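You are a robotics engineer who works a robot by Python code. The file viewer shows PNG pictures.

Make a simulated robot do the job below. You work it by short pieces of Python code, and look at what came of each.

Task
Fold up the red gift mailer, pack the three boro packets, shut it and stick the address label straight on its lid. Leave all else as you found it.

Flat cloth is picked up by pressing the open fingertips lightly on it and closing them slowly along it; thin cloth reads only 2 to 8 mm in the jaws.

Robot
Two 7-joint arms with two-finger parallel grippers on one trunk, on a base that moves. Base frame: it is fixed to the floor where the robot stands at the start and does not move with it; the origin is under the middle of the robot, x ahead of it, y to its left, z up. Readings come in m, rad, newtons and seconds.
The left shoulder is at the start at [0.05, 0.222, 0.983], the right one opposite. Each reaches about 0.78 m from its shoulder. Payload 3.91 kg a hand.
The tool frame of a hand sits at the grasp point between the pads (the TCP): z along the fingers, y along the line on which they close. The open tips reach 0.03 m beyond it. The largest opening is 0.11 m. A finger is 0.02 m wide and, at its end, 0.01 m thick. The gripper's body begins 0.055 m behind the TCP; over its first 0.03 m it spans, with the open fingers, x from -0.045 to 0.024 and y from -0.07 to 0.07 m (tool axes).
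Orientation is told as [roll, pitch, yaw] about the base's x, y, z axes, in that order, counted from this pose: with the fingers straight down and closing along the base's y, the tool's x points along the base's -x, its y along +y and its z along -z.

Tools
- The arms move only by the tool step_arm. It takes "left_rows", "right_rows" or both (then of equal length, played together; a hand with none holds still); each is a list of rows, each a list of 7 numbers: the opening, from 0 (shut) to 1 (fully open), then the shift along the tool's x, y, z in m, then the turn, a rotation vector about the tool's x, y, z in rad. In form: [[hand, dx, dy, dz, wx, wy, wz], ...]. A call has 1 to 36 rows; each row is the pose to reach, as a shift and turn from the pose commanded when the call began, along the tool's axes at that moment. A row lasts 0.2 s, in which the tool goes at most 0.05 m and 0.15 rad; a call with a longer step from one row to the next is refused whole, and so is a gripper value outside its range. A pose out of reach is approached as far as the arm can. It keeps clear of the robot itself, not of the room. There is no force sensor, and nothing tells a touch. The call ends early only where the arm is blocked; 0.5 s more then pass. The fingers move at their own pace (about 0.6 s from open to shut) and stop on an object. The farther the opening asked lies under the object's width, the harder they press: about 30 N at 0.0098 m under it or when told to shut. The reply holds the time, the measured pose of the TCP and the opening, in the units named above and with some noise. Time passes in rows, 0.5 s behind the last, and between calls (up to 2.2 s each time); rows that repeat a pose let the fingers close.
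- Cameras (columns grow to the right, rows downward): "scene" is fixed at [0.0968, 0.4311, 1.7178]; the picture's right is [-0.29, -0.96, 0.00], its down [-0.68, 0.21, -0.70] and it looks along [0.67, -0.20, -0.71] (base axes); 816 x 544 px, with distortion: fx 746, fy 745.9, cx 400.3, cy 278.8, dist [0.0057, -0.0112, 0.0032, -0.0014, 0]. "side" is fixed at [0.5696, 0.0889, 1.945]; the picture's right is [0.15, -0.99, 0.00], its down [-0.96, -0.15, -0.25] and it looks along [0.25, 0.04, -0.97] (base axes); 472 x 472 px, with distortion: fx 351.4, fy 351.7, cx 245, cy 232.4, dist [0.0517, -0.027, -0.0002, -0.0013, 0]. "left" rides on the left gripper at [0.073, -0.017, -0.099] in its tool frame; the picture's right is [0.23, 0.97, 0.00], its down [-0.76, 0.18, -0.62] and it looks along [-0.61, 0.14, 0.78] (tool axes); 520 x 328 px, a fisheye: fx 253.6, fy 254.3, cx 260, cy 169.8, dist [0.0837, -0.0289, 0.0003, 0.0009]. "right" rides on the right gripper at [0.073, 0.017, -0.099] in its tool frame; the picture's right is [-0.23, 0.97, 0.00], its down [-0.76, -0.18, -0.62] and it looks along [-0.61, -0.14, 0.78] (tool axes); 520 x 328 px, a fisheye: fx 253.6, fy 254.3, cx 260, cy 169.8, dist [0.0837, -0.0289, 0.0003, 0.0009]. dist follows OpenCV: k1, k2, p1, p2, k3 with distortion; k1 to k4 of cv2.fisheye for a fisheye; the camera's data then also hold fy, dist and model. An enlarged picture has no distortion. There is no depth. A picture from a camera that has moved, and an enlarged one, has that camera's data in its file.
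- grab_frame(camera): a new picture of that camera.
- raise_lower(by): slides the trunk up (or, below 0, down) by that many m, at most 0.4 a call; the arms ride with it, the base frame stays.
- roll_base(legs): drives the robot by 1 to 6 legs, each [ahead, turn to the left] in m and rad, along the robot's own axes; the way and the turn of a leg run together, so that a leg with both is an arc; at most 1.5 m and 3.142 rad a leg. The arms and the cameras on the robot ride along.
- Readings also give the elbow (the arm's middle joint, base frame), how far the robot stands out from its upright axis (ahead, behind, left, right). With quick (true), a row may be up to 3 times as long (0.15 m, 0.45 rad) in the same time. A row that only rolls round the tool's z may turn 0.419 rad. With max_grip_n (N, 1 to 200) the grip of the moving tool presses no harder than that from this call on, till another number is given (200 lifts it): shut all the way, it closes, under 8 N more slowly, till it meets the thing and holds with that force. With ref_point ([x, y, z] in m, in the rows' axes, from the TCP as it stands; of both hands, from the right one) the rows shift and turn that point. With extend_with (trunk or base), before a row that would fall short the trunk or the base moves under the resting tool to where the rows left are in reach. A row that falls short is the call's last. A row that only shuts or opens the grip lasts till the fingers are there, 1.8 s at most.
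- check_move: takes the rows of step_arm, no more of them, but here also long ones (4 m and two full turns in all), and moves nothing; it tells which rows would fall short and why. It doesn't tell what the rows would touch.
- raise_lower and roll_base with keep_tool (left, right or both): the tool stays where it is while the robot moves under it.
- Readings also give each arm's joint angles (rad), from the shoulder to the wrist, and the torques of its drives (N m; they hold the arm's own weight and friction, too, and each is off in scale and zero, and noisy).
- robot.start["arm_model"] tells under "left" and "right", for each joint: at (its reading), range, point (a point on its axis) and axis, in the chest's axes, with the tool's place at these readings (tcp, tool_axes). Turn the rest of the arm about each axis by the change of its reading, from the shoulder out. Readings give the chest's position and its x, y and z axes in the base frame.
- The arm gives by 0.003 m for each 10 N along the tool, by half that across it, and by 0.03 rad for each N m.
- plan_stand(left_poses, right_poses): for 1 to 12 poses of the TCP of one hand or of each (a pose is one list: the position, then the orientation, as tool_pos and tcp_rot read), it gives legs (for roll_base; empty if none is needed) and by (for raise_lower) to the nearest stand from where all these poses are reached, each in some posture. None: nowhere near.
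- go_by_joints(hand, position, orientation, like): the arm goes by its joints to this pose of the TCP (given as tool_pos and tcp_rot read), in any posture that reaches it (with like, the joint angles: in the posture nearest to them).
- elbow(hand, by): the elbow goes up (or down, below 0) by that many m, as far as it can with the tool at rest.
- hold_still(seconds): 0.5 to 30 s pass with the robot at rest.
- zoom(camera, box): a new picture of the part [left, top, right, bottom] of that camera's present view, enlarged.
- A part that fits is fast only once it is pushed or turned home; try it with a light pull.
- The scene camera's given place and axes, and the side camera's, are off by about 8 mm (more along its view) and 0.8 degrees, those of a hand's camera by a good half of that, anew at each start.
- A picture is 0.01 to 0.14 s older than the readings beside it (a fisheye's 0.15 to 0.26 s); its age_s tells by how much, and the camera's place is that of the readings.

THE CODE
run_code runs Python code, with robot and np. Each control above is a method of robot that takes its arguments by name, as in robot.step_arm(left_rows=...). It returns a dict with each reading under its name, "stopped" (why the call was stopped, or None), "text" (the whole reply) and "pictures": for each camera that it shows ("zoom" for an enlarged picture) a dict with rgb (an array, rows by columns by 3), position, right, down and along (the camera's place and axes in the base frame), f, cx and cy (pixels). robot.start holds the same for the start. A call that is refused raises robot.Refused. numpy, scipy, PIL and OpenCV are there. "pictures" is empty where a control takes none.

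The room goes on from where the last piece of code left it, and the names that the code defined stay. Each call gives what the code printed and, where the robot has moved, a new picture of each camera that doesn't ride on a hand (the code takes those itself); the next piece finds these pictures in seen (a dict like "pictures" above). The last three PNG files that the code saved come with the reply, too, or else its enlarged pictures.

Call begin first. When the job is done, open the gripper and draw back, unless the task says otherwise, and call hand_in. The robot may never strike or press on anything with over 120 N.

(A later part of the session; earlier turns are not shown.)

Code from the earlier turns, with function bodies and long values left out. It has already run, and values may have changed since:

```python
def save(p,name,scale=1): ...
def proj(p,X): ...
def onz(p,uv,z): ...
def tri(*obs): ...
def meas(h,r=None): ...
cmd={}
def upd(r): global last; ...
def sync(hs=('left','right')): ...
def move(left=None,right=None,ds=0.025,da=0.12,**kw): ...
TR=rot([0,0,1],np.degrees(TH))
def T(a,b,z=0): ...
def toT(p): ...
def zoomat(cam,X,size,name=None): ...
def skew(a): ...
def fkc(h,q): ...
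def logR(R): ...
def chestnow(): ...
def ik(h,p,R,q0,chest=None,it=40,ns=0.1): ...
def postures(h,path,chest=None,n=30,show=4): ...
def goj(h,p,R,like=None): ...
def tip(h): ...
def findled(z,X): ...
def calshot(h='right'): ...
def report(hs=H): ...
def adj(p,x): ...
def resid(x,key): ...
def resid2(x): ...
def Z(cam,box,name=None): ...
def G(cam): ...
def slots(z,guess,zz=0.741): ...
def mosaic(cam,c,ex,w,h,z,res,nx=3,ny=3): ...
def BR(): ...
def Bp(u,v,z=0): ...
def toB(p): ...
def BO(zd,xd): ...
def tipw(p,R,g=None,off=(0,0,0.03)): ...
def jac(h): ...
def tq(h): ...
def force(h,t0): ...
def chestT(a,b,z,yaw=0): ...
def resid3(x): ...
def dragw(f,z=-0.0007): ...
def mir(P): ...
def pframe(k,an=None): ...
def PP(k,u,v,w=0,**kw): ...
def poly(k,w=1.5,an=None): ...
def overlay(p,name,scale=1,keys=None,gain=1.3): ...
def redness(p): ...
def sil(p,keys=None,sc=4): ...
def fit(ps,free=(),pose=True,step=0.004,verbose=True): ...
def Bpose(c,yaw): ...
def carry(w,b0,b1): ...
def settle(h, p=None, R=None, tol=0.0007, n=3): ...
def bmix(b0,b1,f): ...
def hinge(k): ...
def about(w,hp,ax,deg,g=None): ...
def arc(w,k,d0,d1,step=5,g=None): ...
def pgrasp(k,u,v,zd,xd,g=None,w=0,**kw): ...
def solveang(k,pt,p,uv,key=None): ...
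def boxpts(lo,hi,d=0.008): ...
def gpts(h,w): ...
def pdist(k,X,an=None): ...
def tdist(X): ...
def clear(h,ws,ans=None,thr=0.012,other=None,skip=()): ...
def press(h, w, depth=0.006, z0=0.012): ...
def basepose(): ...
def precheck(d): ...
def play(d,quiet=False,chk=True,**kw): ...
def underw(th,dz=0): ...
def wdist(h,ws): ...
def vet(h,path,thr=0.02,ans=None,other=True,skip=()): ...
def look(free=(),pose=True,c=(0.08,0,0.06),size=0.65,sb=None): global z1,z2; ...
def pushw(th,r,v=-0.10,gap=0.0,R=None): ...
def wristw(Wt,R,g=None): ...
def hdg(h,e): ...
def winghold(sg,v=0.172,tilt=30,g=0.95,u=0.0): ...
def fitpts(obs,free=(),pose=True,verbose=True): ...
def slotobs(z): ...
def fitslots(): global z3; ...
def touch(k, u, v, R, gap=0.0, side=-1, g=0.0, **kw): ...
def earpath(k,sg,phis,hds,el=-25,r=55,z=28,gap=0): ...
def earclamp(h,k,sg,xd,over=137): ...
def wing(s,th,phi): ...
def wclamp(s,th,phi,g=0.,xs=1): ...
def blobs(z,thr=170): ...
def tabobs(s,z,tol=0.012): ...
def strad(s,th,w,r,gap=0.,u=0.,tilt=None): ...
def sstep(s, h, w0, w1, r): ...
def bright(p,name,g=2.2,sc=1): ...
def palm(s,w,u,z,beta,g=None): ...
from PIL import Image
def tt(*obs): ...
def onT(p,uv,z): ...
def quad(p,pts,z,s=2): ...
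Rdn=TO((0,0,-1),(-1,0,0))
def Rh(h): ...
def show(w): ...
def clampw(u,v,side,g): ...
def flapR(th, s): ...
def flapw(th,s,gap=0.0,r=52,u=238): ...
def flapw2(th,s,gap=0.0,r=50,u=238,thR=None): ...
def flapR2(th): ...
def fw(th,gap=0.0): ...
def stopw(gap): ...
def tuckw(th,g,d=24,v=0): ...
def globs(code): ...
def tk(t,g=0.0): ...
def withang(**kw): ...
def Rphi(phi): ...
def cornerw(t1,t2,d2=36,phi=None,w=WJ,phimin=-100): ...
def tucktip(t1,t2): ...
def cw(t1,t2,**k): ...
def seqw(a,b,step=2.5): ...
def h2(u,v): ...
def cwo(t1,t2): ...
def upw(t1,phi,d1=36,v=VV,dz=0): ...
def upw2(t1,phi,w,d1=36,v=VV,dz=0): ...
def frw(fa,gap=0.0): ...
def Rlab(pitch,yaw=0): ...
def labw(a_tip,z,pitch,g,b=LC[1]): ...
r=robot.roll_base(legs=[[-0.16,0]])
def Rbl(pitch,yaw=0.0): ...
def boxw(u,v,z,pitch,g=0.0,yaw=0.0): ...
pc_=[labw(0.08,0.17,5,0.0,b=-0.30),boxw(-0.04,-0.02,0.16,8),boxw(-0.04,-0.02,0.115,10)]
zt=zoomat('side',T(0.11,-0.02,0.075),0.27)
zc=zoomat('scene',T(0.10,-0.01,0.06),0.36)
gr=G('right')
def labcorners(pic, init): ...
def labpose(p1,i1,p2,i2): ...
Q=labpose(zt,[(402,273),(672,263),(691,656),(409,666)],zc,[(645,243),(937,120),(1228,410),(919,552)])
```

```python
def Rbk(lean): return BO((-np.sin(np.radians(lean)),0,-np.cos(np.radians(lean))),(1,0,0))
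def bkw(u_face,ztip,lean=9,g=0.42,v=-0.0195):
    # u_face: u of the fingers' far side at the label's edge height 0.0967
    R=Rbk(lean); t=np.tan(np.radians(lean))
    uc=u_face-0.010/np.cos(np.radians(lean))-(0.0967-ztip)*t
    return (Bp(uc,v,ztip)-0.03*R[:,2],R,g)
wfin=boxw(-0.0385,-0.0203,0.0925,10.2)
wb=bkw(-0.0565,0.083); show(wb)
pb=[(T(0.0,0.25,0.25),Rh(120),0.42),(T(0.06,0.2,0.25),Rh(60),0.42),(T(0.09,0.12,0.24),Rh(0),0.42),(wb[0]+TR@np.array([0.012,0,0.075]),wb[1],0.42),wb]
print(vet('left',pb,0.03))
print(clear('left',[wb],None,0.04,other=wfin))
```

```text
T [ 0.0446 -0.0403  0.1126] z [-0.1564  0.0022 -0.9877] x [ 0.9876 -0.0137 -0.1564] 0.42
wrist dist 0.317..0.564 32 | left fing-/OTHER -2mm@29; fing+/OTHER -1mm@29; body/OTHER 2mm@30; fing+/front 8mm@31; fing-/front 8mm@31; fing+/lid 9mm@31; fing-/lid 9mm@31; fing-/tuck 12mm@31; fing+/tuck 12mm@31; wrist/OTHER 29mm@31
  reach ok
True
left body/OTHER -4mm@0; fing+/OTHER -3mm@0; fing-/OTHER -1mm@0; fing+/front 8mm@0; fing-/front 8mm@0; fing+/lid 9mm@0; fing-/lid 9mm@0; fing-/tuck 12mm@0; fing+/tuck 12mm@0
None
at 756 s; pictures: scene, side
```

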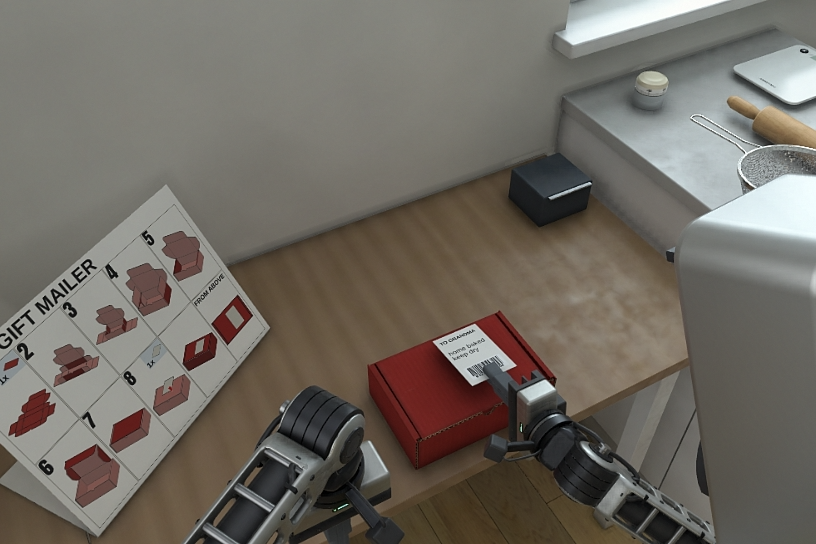

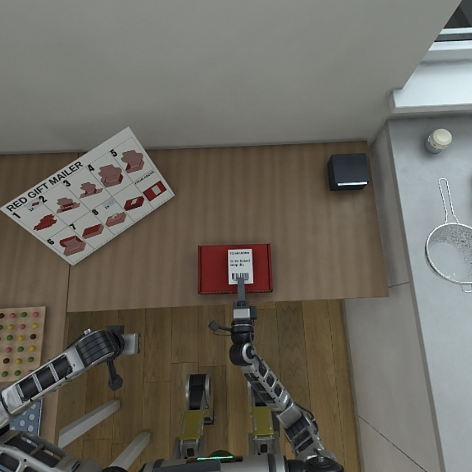

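```python
def Rbk(lean): return BO((-np.sin(np.radians(lean)),0,-np.cos(np.radians(lean))),(-1,0,0))
GB=0.052/0.11
for lean in (6,10,14):
    wb=bkw(-0.0565,0.083,lean,GB); print(lean); clear('left',[wb],None,0.04,other=wfin,skip=('front','lid','tuck'))
wb=bkw(-0.0565,0.083,10,GB)
pb=[(T(0.0,0.22,0.24),Rh(180),GB),(wb[0]+TR@np.array([0.03,0.12,0.09]),wb[1],GB),(wb[0]+TR@np.array([0.03,0,0.09]),wb[1],GB),(wb[0]+TR@np.array([0.0,0,0.055]),wb[1],GB)]
print(vet('left',pb+[wb],0.03))
```

```text
6
left fing-/OTHER 0mm@0; fing+/OTHER 2mm@0; body/OTHER 12mm@0; cam/OTHER 21mm@0
10
left fing-/OTHER 0mm@0; fing+/OTHER 2mm@0; body/OTHER 17mm@0; cam/OTHER 28mm@0
14
left fing-/OTHER 0mm@0; fing+/OTHER 2mm@0; body/OTHER 22mm@0; cam/OTHER 32mm@0
wrist dist 0.322..0.583 22 | left fing+/OTHER 1mm@20; fing-/OTHER 1mm@20; cam/OTHER 6mm@21; fing+/front 8mm@21; fing-/front 8mm@21; fing+/lid 9mm@21; fing-/lid 9mm@21; fing+/tuck 12mm@21; fing-/tuck 12mm@21; body/OTHER 18mm@21
  reach ok
True
at 756 s; pictures: scene, side
```

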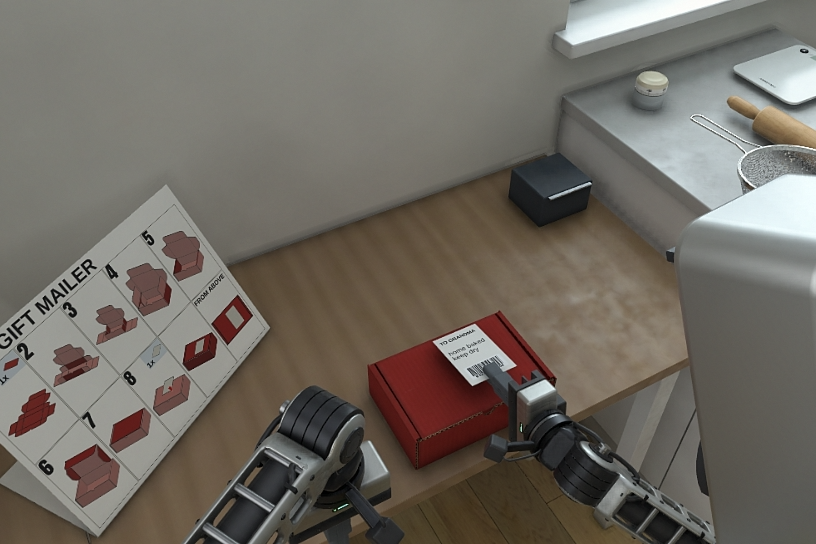

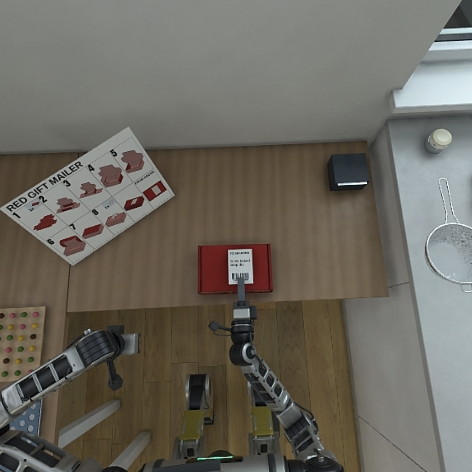

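```python
off=cmd['right'][0]-meas('right')[0]; print(off*1000)
tipB=toB(tip('right'))
tgt=tipB+np.array([0.0017,-0.0008,-0.0218])
wfin=boxw(tgt[0],tgt[1],tgt[2],10,0.0,-0.4)
move(right=[(wfin[0]+off+np.array([0,0,0.004]),wfin[1],0.0)],ds=0.005)
settle('right',wfin[0]+np.array([0,0,0.001]))
report(('right',))
zt=zoomat('side',T(0.11,-0.02,0.075),0.27); bright(zt,'a.png',1.2,2)
zc=zoomat('scene',T(0.10,-0.01,0.06),0.36); bright(zc,'b.png',1.2,2)
m=meas('right'); Qp=[Bp(*(q/1000))+(tgt-tipB)@BR().T for q in Q]
i1=[np.ravel(proj(zt,X))*2 for X in Qp]; i2=[np.ravel(proj(zc,X))*2 for X in Qp]
Q1=labpose(zt,i1,zc,i2)
```

```text
[-0.6814  0.1817  0.6985]
right T [ 0.0408 -0.0401  0.1024] err [ 1.2  0.3 -0.7] deg [-0.1  0.2  0.2] w 0.0 q [ 0.01  0.03 -0.59  1.9  -0.9  -0.79  2.45] elb [-0.38 -0.2   0.07]
right T [ 0.0402 -0.0408  0.0995] err [ 0.6 -0.5  0.8] deg [-0.1  0.2  0.2] w 0.0 q [ 0.    0.03 -0.58  1.89 -0.91 -0.78  2.47] elb [-0.38 -0.2   0.06]
[[ 56.2  18.3  77.2]
 [ 56.1 -57.7  77.3]
 [-56.2 -57.5  97.6]
 [-56.1  18.5  97.5]] centre [ -0.  -19.6  87.4] yaw -0.1 -0.05 pitch 10.24
at 759 s; pictures: scene, side, a.png, b.png
```

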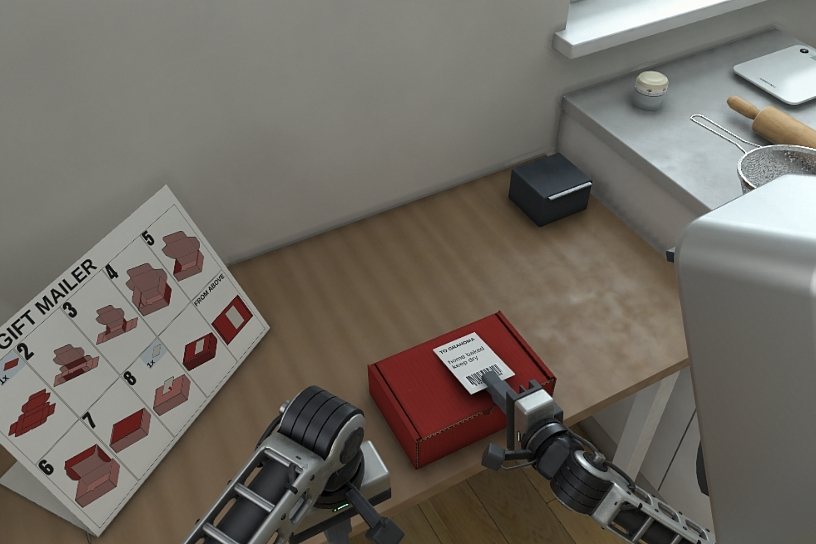

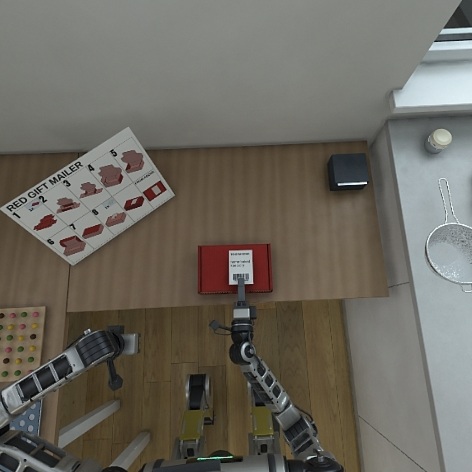

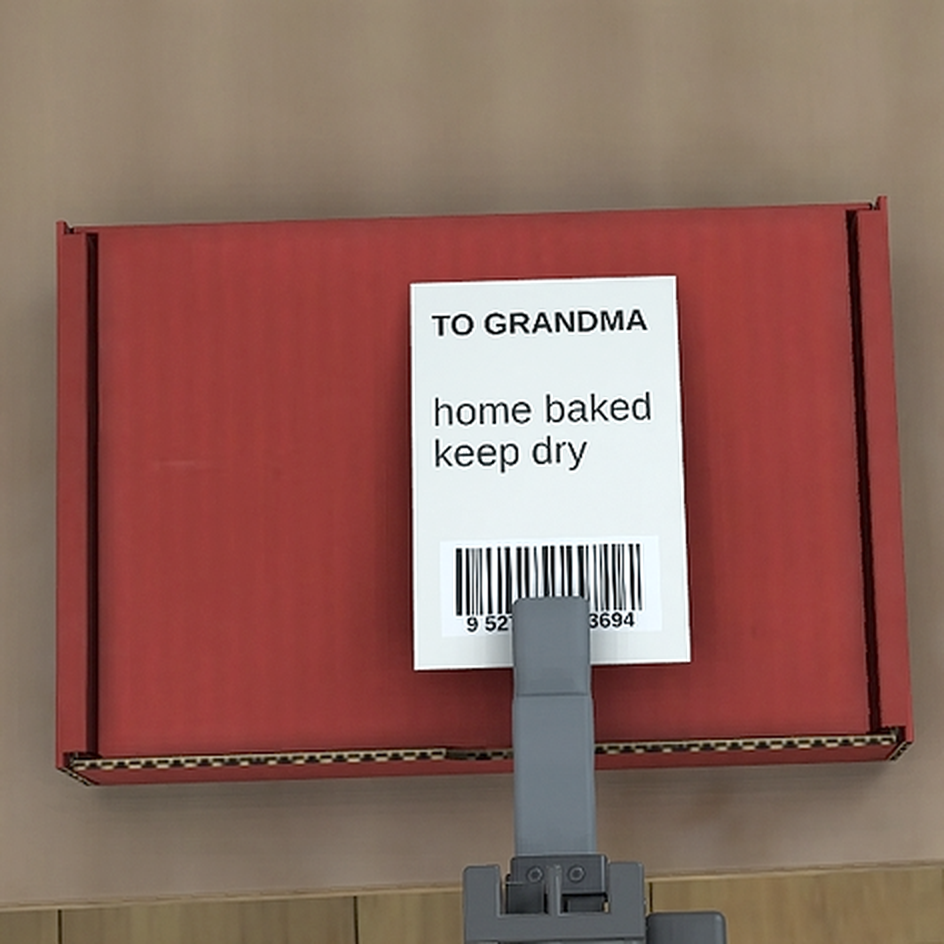

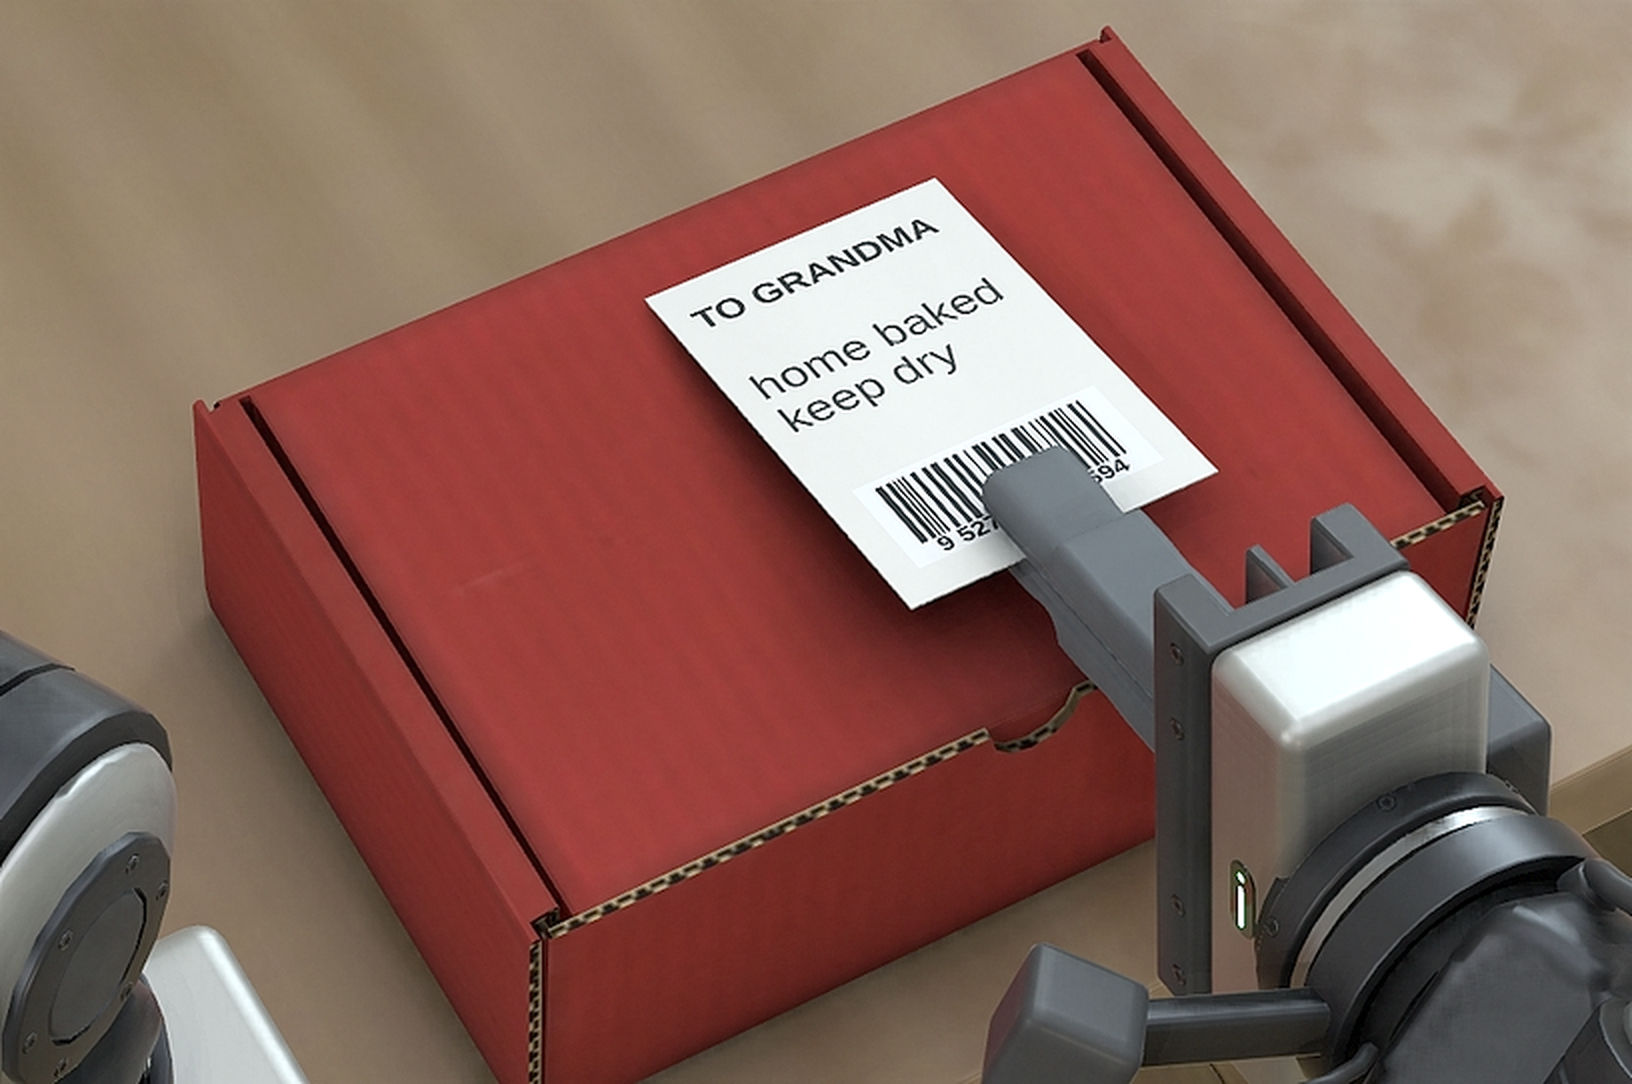

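```python
pR_final=cmd['right'][0].copy(); Rfin=cmd['right'][1].copy(); mR_final=meas('right')[0].copy()
move(right=[(pR_final+np.array([0,0,0.003]),Rfin,0.0)])
wb=bkw(-0.0615,0.085,10,GB,v=-0.0196)
pb=[(T(-0.02,0.22,0.22),Rh(180),GB),(wb[0]+TR@np.array([0.012,0.13,0.075]),wb[1],GB),(wb[0]+TR@np.array([0.012,0,0.075]),wb[1],GB),(wb[0]+TR@np.array([0.005,0,0.045]),wb[1],GB)]
ok=vet('left',pb+[wb],0.03)
if ok:
    move(left=pb,ds=0.02)
    settle('left',pb[-1][0])
    report(('left','right'))
    gl=G('left'); gr=G('right')
    Image.fromarray(np.hstack([gl['rgb'],gr['rgb']])).resize((1560,492),Image.LANCZOS).save('h.png')
```

```text
right T [ 0.0406 -0.0396  0.0996] err [ 1.   0.7 -2.1] deg [-0.1  0.2  0.1] w 0.0 q [ 0.01  0.04 -0.59  1.9  -0.91 -0.79  2.47] elb [-0.38 -0.2   0.06]
wrist dist 0.322..0.563 21 | left fing+/OTHER 1mm@19; fing-/OTHER 1mm@19; fing-/front 10mm@20; fing+/front 10mm@20; fing-/lid 11mm@20; fing+/lid 11mm@20; fing+/tuck 13mm@20; fing-/tuck 13mm@20; body/OTHER 13mm@20; cam/OTHER 26mm@20
  reach ok
left T [ 0.0451 -0.0421  0.159 ] err [-0.1 -1.7 -0.5] deg [ 0.2 -0.   0. ] w 0.0525 q [ 1.53 -0.18 -1.56  0.76  1.67 -1.66  0.93] elb [-0.11  0.18  0.35]
left T [ 0.0472 -0.0406  0.1593] err [ 0.9 -2.1 -0.1] deg [ 0.2 -0.   0. ] w 0.0525 q [ 1.53 -0.17 -1.56  0.76  1.67 -1.66  0.92] elb [-0.11  0.18  0.35]
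right T [ 0.0407 -0.0393  0.0999] err [ 1.1  1.  -1.8] deg [-0.1  0.2  0.2] w 0.0 q [ 0.01  0.04 -0.6   1.9  -0.91 -0.79  2.47] elb [-0.38 -0.2   0.06]
at 767 s; pictures: scene, side, h.png
```

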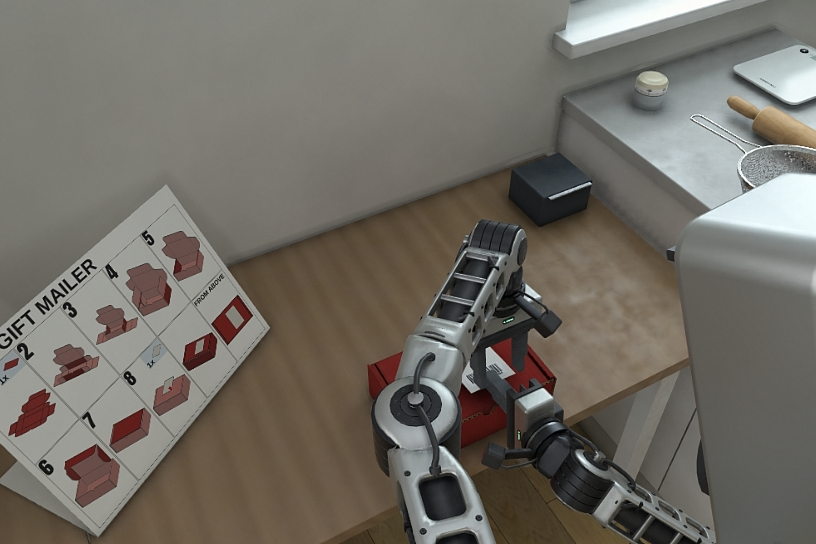

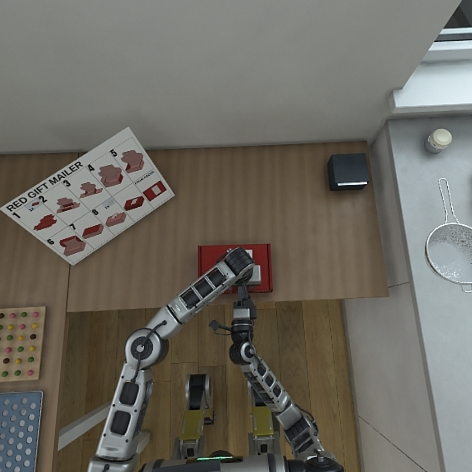

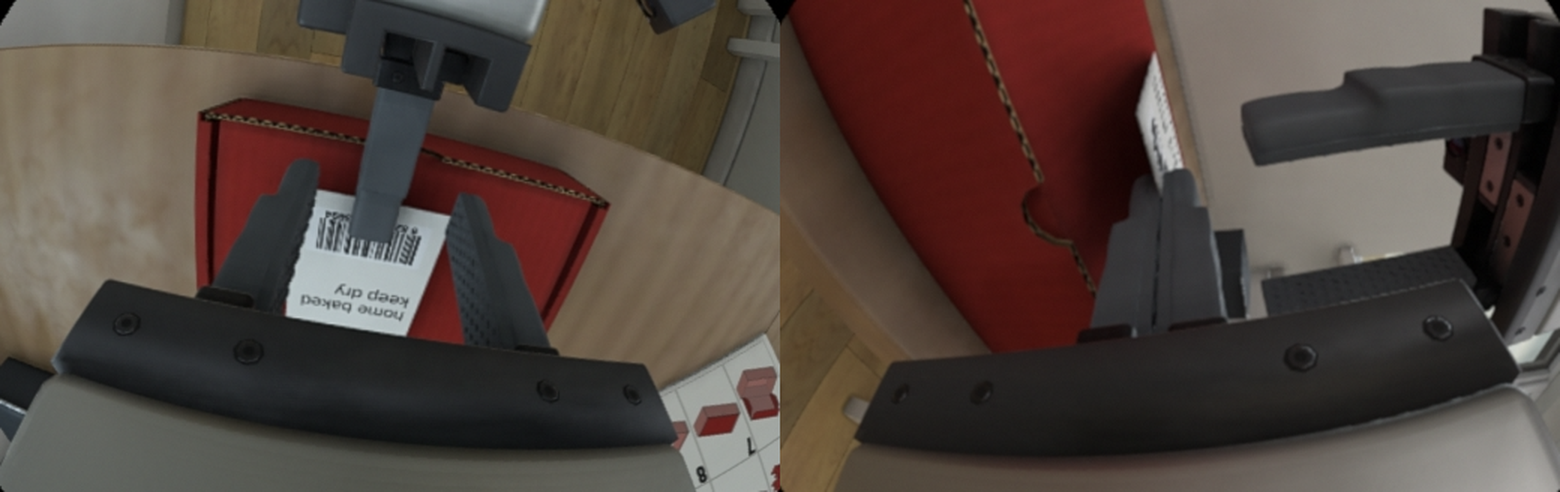

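```python
offL=cmd['left'][0]-meas('left')[0]
move(left=[(wb[0]+offL+TR@np.array([0,0,0.03]),wb[1],GB),(wb[0]+offL,wb[1],GB)],ds=0.008)
settle('left',wb[0])
report(('left','right'))
gl=G('left'); gr=G('right')
Image.fromarray(np.hstack([gl['rgb'],gr['rgb']])).resize((1560,492),Image.LANCZOS).save('h.png')
zc=zoomat('scene',T(0.06,-0.04,0.10),0.16); bright(zc,'b.png',1.3,1)
zr=robot.zoom(camera='right',box=[190,20,350,180])['pictures']['zoom']; Image.fromarray(np.clip(zr['rgb']*1.4,0,255).astype('uint8')).resize((820,820)).save('c.png')
```

```text
left T [ 0.0377 -0.04    0.1163] err [-1.7 -1.8  1.7] deg [ 0.2 -0.  -0.1] w 0.0525 q [ 1.48 -0.16 -1.64  0.8   1.69 -1.57  0.94] elb [-0.11  0.18  0.34]
left T [ 0.0406 -0.0405  0.1139] err [-0.7 -1.9 -0.1] deg [ 0.2 -0.  -0.1] w 0.0525 q [ 1.48 -0.17 -1.64  0.78  1.69 -1.57  0.93] elb [-0.11  0.18  0.33]
right T [ 0.0407 -0.0393  0.0999] err [ 1.1  1.  -1.8] deg [-0.1  0.2  0.2] w 0.0 q [ 0.01  0.04 -0.6   1.9  -0.9  -0.79  2.47] elb [-0.38 -0.2   0.07]
at 770 s; pictures: scene, side, h.png, b.png, c.png
```

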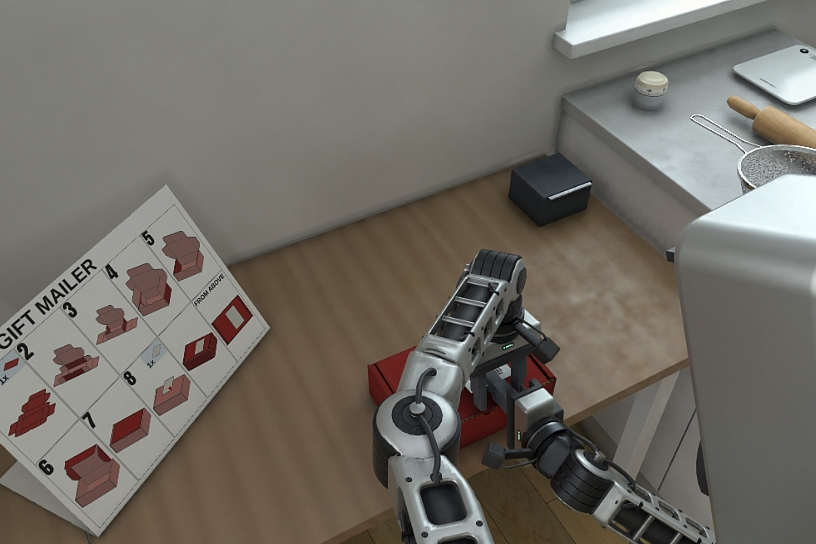

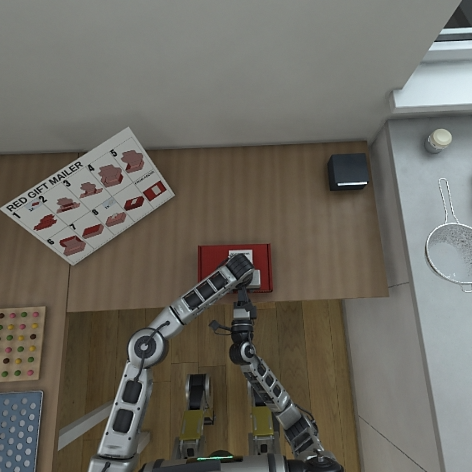

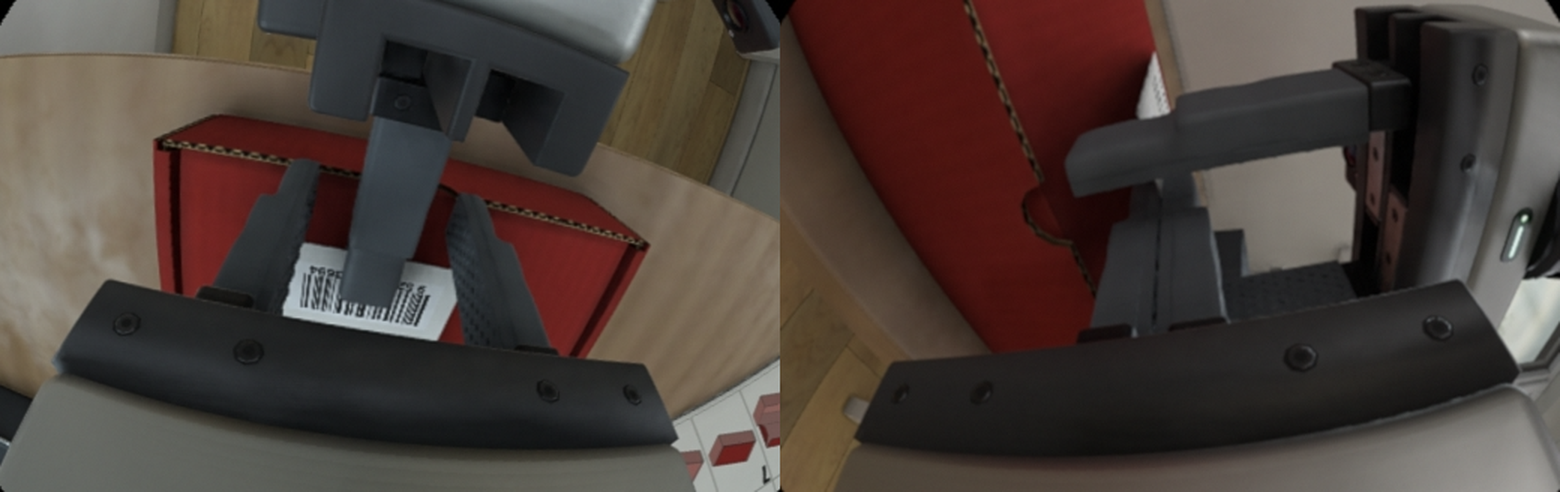

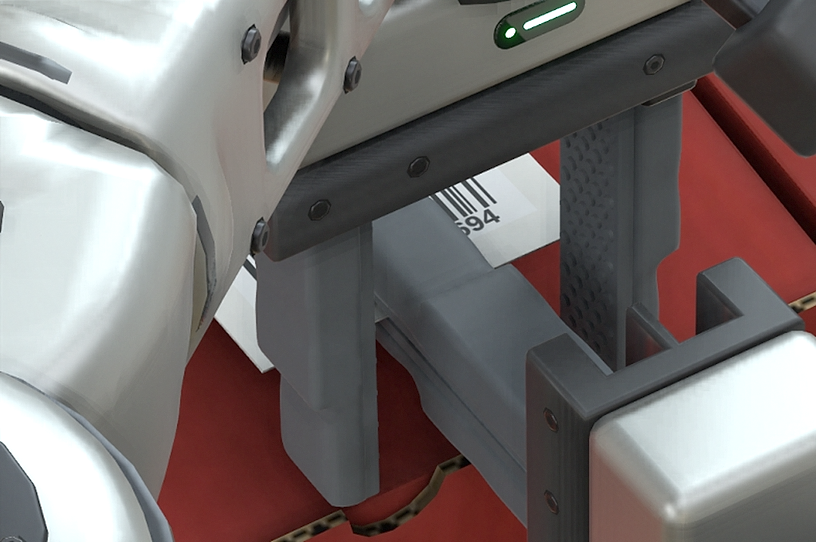

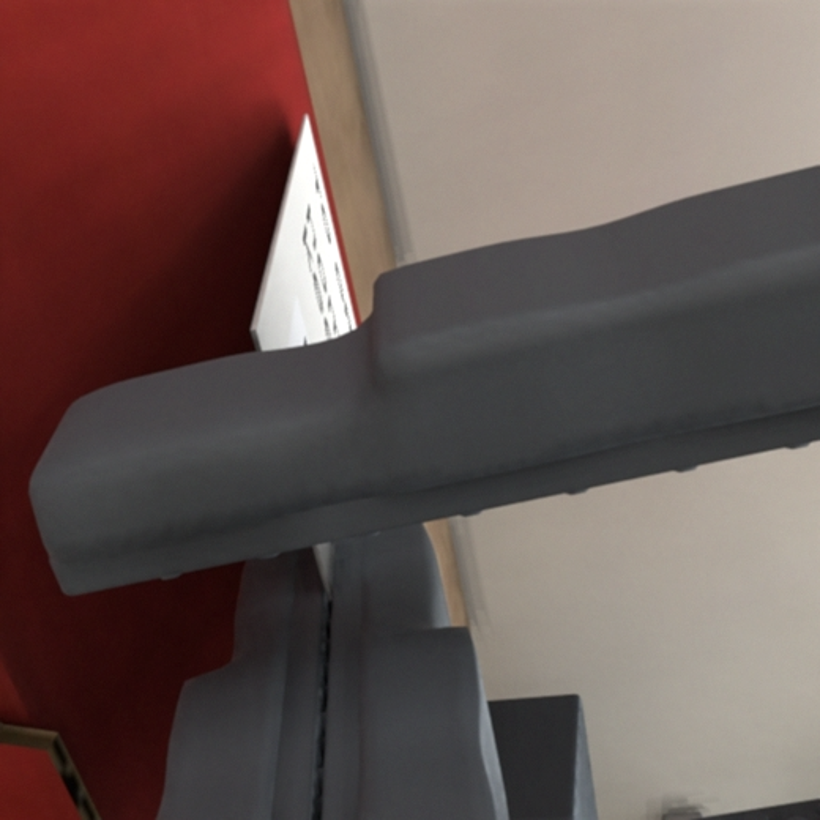

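```python
wb2=bkw(-0.0570,0.085,10,GB,v=-0.0196)
offL=cmd['left'][0]-meas('left')[0]
move(left=[(wb2[0]+offL,wb2[1],GB)],ds=0.002)
settle('left',wb2[0])
print('left tip',toB(tip('left'))*1000, 'wanted', toB(wb2[0]+0.03*wb2[1][:,2])*1000)
move(right=[(pR_final+np.array([0,0,-0.0005]),Rfin,0.0)],ds=0.002)
print('right tip',toB(tip('right'))*1000)
p=cmd['right'][0]
move(right=[(p,Rfin,0.035),(p+np.array([0,0,0.002]),Rfin,0.06),(p+np.array([0,0,0.002]),Rfin,0.06)])
gl=G('left'); gr=G('right')
Image.fromarray(np.hstack([gl['rgb'],gr['rgb']])).resize((1560,492),Image.LANCZOS).save('h.png')
zc=zoomat('scene',T(0.06,-0.04,0.10),0.16); bright(zc,'b.png',1.3,1)
zt=zoomat('side',T(0.11,-0.02,0.075),0.27); bright(zt,'a.png',1.2,2)
```

```text
left T [ 0.045  -0.0406  0.1165] err [-0.4 -2.2  1.8] deg [ 0.2 -0.  -0.1] w 0.0525 q [ 1.48 -0.18 -1.64  0.74  1.68 -1.58  0.9 ] elb [-0.11  0.18  0.33]
left tip [-69.0835 -19.7156  84.6583] wanted [-69.2173 -19.6     85.    ]
right T [ 0.041  -0.0412  0.0987] err [ 1.4 -0.9  0.5] deg [-0.2  0.1  0.1] w 0.0 q [ 0.01  0.04 -0.59  1.89 -0.91 -0.78  2.48] elb [-0.38 -0.2   0.06]
right tip [-38.2014 -20.5729  93.4237]
right T [ 0.04   -0.0414  0.1008] err [ 0.4 -1.1  0.6] deg [-0.2  0.2  0.2] w 0.0059 q [ 0.01  0.04 -0.59  1.9  -0.91 -0.79  2.47] elb [-0.38 -0.2   0.06]
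at 773 s; pictures: scene, side, h.png, b.png, a.png
```

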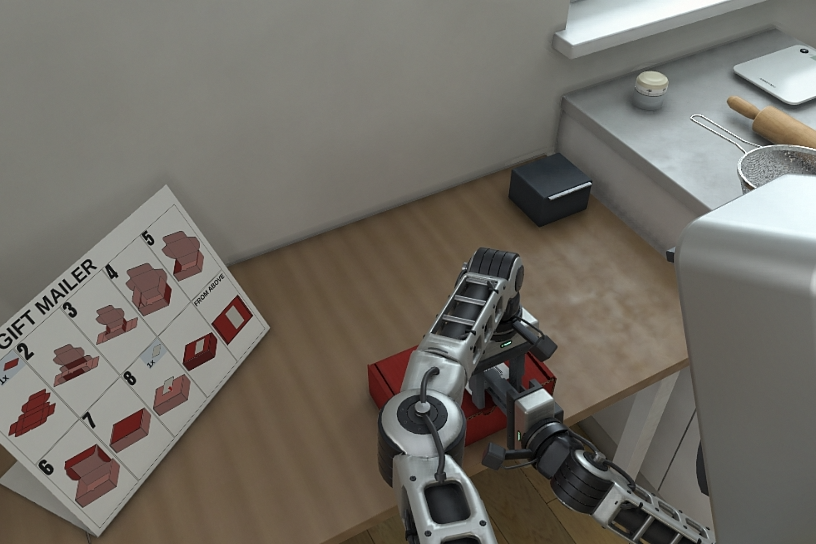

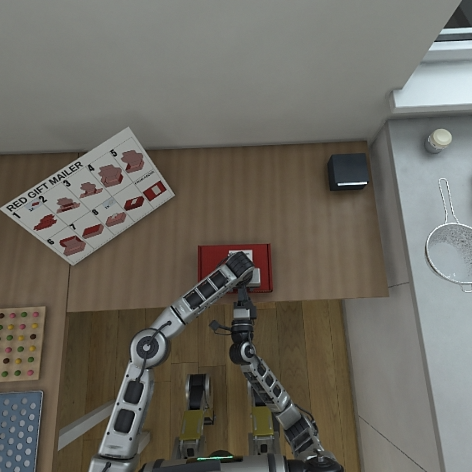

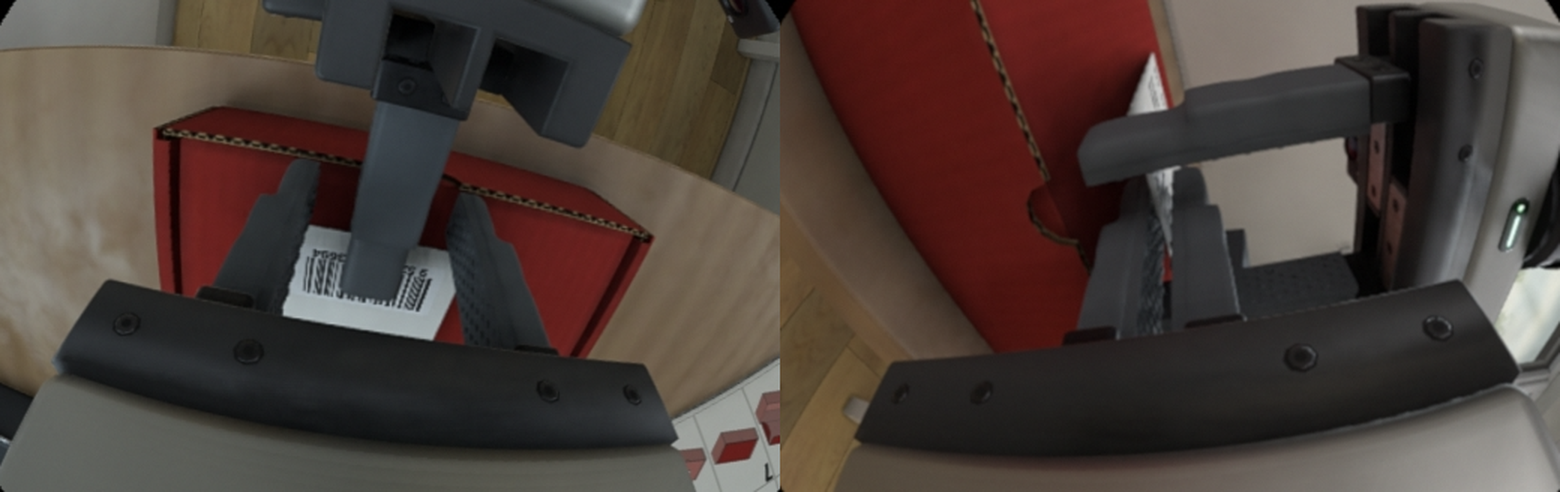

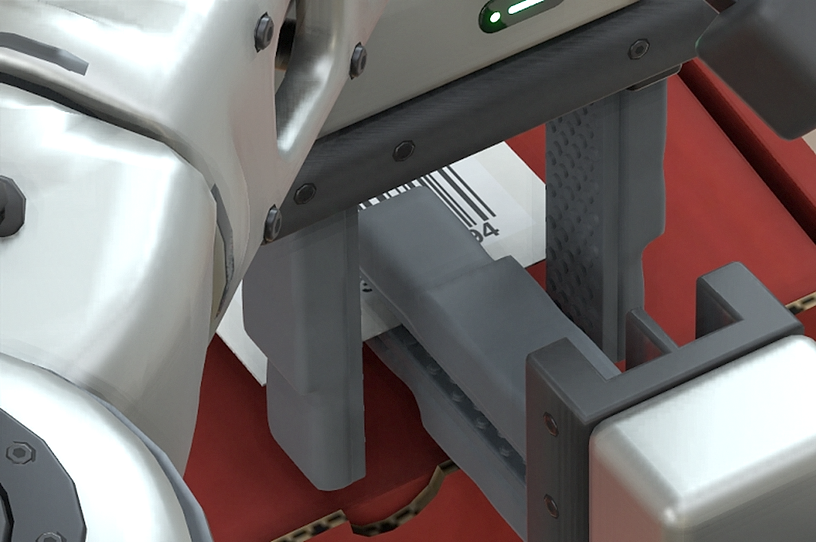

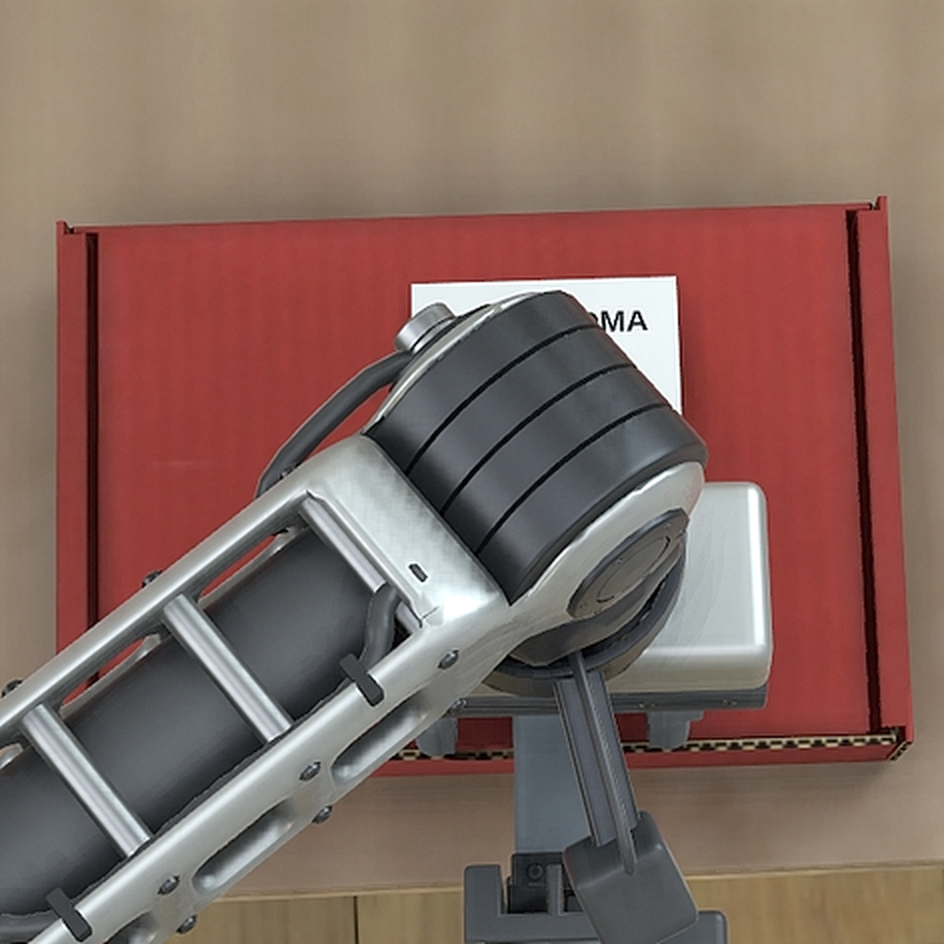

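```python
p=cmd['right'][0]; ub=BR()[:,0]
move(right=[(p-0.03*ub,Rfin,0.06)],ds=0.003)
r=robot.hold_still(seconds=0.8); upd(r)
gl=G('left'); gr=G('right')
Image.fromarray(np.hstack([gl['rgb'],gr['rgb']])).resize((1560,492),Image.LANCZOS).save('h.png')
zc=zoomat('scene',T(0.06,-0.04,0.10),0.16); bright(zc,'b.png',1.3,1)
zt=zoomat('side',T(0.11,-0.02,0.075),0.27); bright(zt,'a.png',1.2,2)
```

```text
right T [ 0.0125 -0.0397  0.1002] err [2.9 0.2 0. ] deg [-0.1  0.1  0.1] w 0.0059 q [-0.02  0.12 -0.69  1.97 -0.96 -0.87  2.56] elb [-0.39 -0.22  0.07]
at 776 s; pictures: scene, side, h.png, b.png, a.png
```

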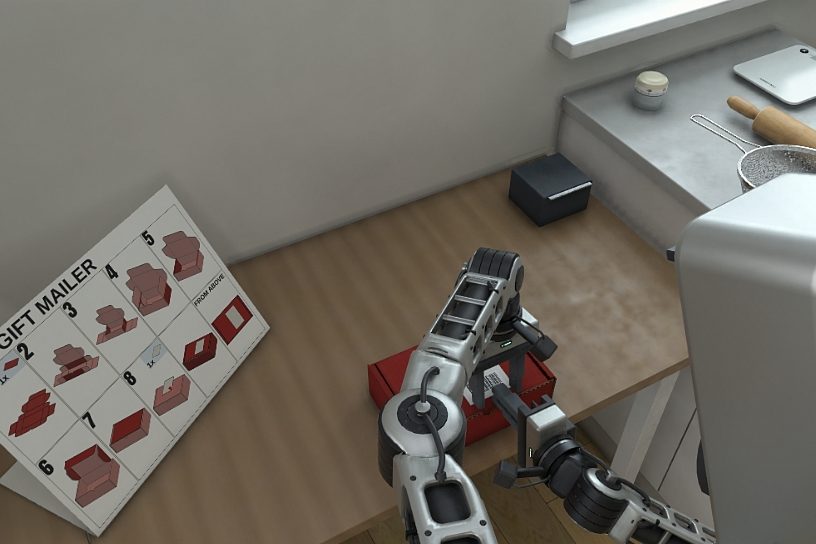

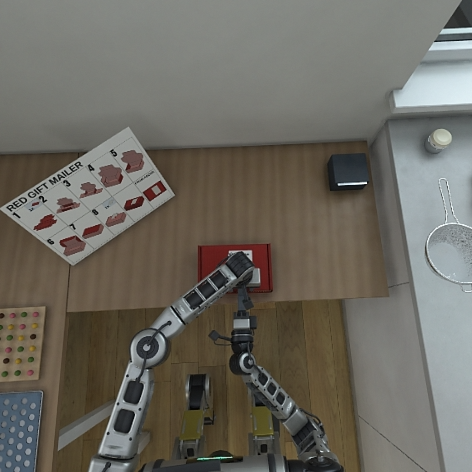

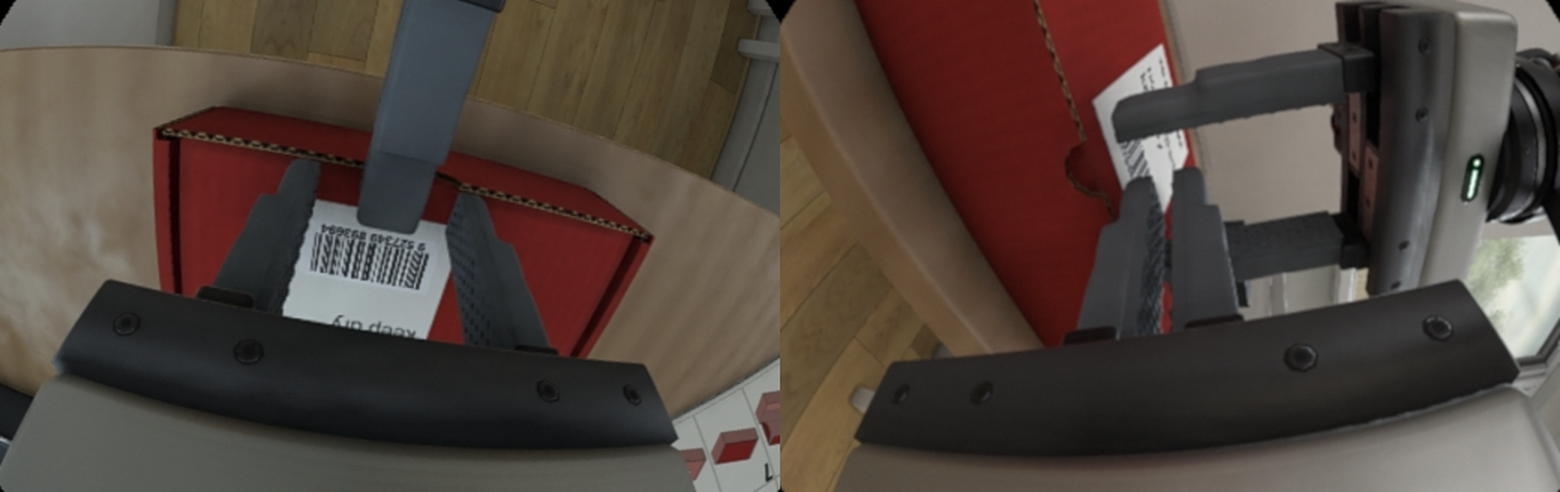

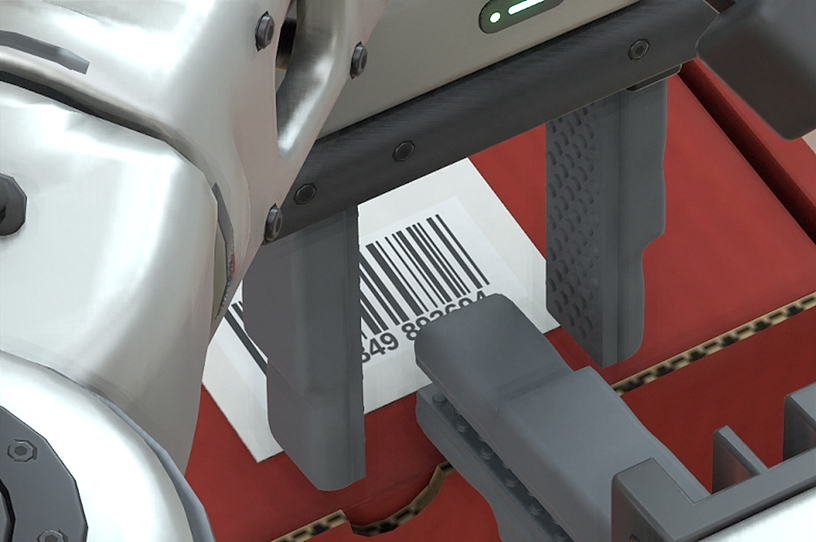

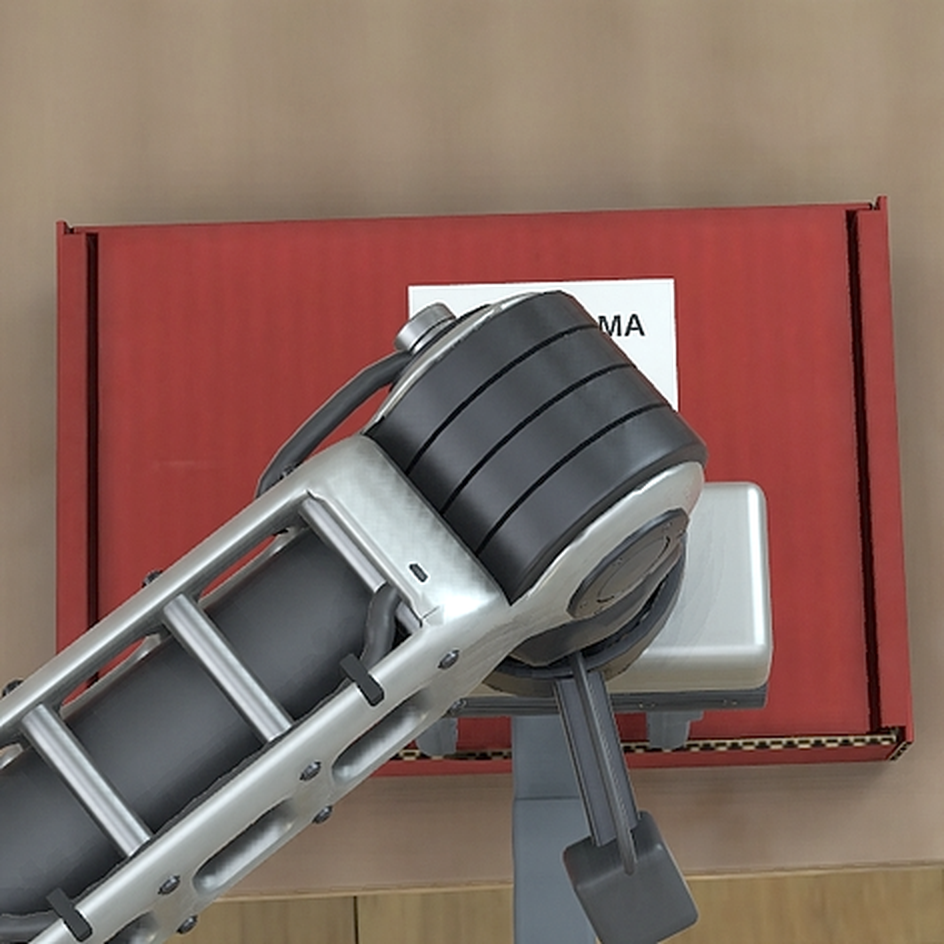

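```python
pl_=cmd['left'][0]; Rl_=cmd['left'][1]
move(left=[(pl_+np.array([0,0,0.06]),Rl_,GB),(T(0.03,0.10,0.22),Rl_,GB),(T(0.0,0.26,0.22),Rdn,0.0)],ds=0.015)
p=cmd['right'][0]
move(right=[(p-0.035*ub+np.array([0,0,0.02]),Rfin,0.06),(T(-0.03,-0.28,0.17),Rfin,0.06)],ds=0.02)
zt=zoomat('side',T(0.11,-0.02,0.075),0.27); bright(zt,'a.png',1.2,2)
zc=zoomat('scene',T(0.10,-0.01,0.06),0.36); bright(zc,'b.png',1.2,2)
def measlab(c=(-1.6,-19.0)):
    Qp=[Bp((c[0]+su*57)/1000,(c[1]+sv*38)/1000,0.0747+su*0.0013) for su,sv in ((1,1),(1,-1),(-1,-1),(-1,1))]
    return labpose(zt,[np.ravel(proj(zt,X))*2 for X in Qp],zc,[np.ravel(proj(zc,X))*2 for X in Qp])
Q2=measlab()
```

```text
left T [0.0037 0.2588 0.2219] err [ 3.7 -1.2  1.9] deg [-0.2 -0.2 -0. ] w 0.0 q [ 1.68  0.89 -1.56  1.76  1.66 -1.65  0.88] elb [-0.19  0.47  0.38]
right T [-0.0288 -0.2797  0.1706] err [1.2 0.3 0.6] deg [-0.1  0.2  0.2] w 0.0059 q [-0.45  0.78  0.05  2.38 -0.25 -0.65  2.55] elb [-0.47 -0.41  0.16]
[[ 55.4  18.8  76.8]
 [ 55.4 -57.1  76.6]
 [-58.5 -56.9  74.1]
 [-58.5  19.1  74.3]] centre [ -1.6 -19.   75.4] yaw -0.11 -0.03 pitch -1.26
at 785 s; pictures: scene, side, a.png, b.png
```

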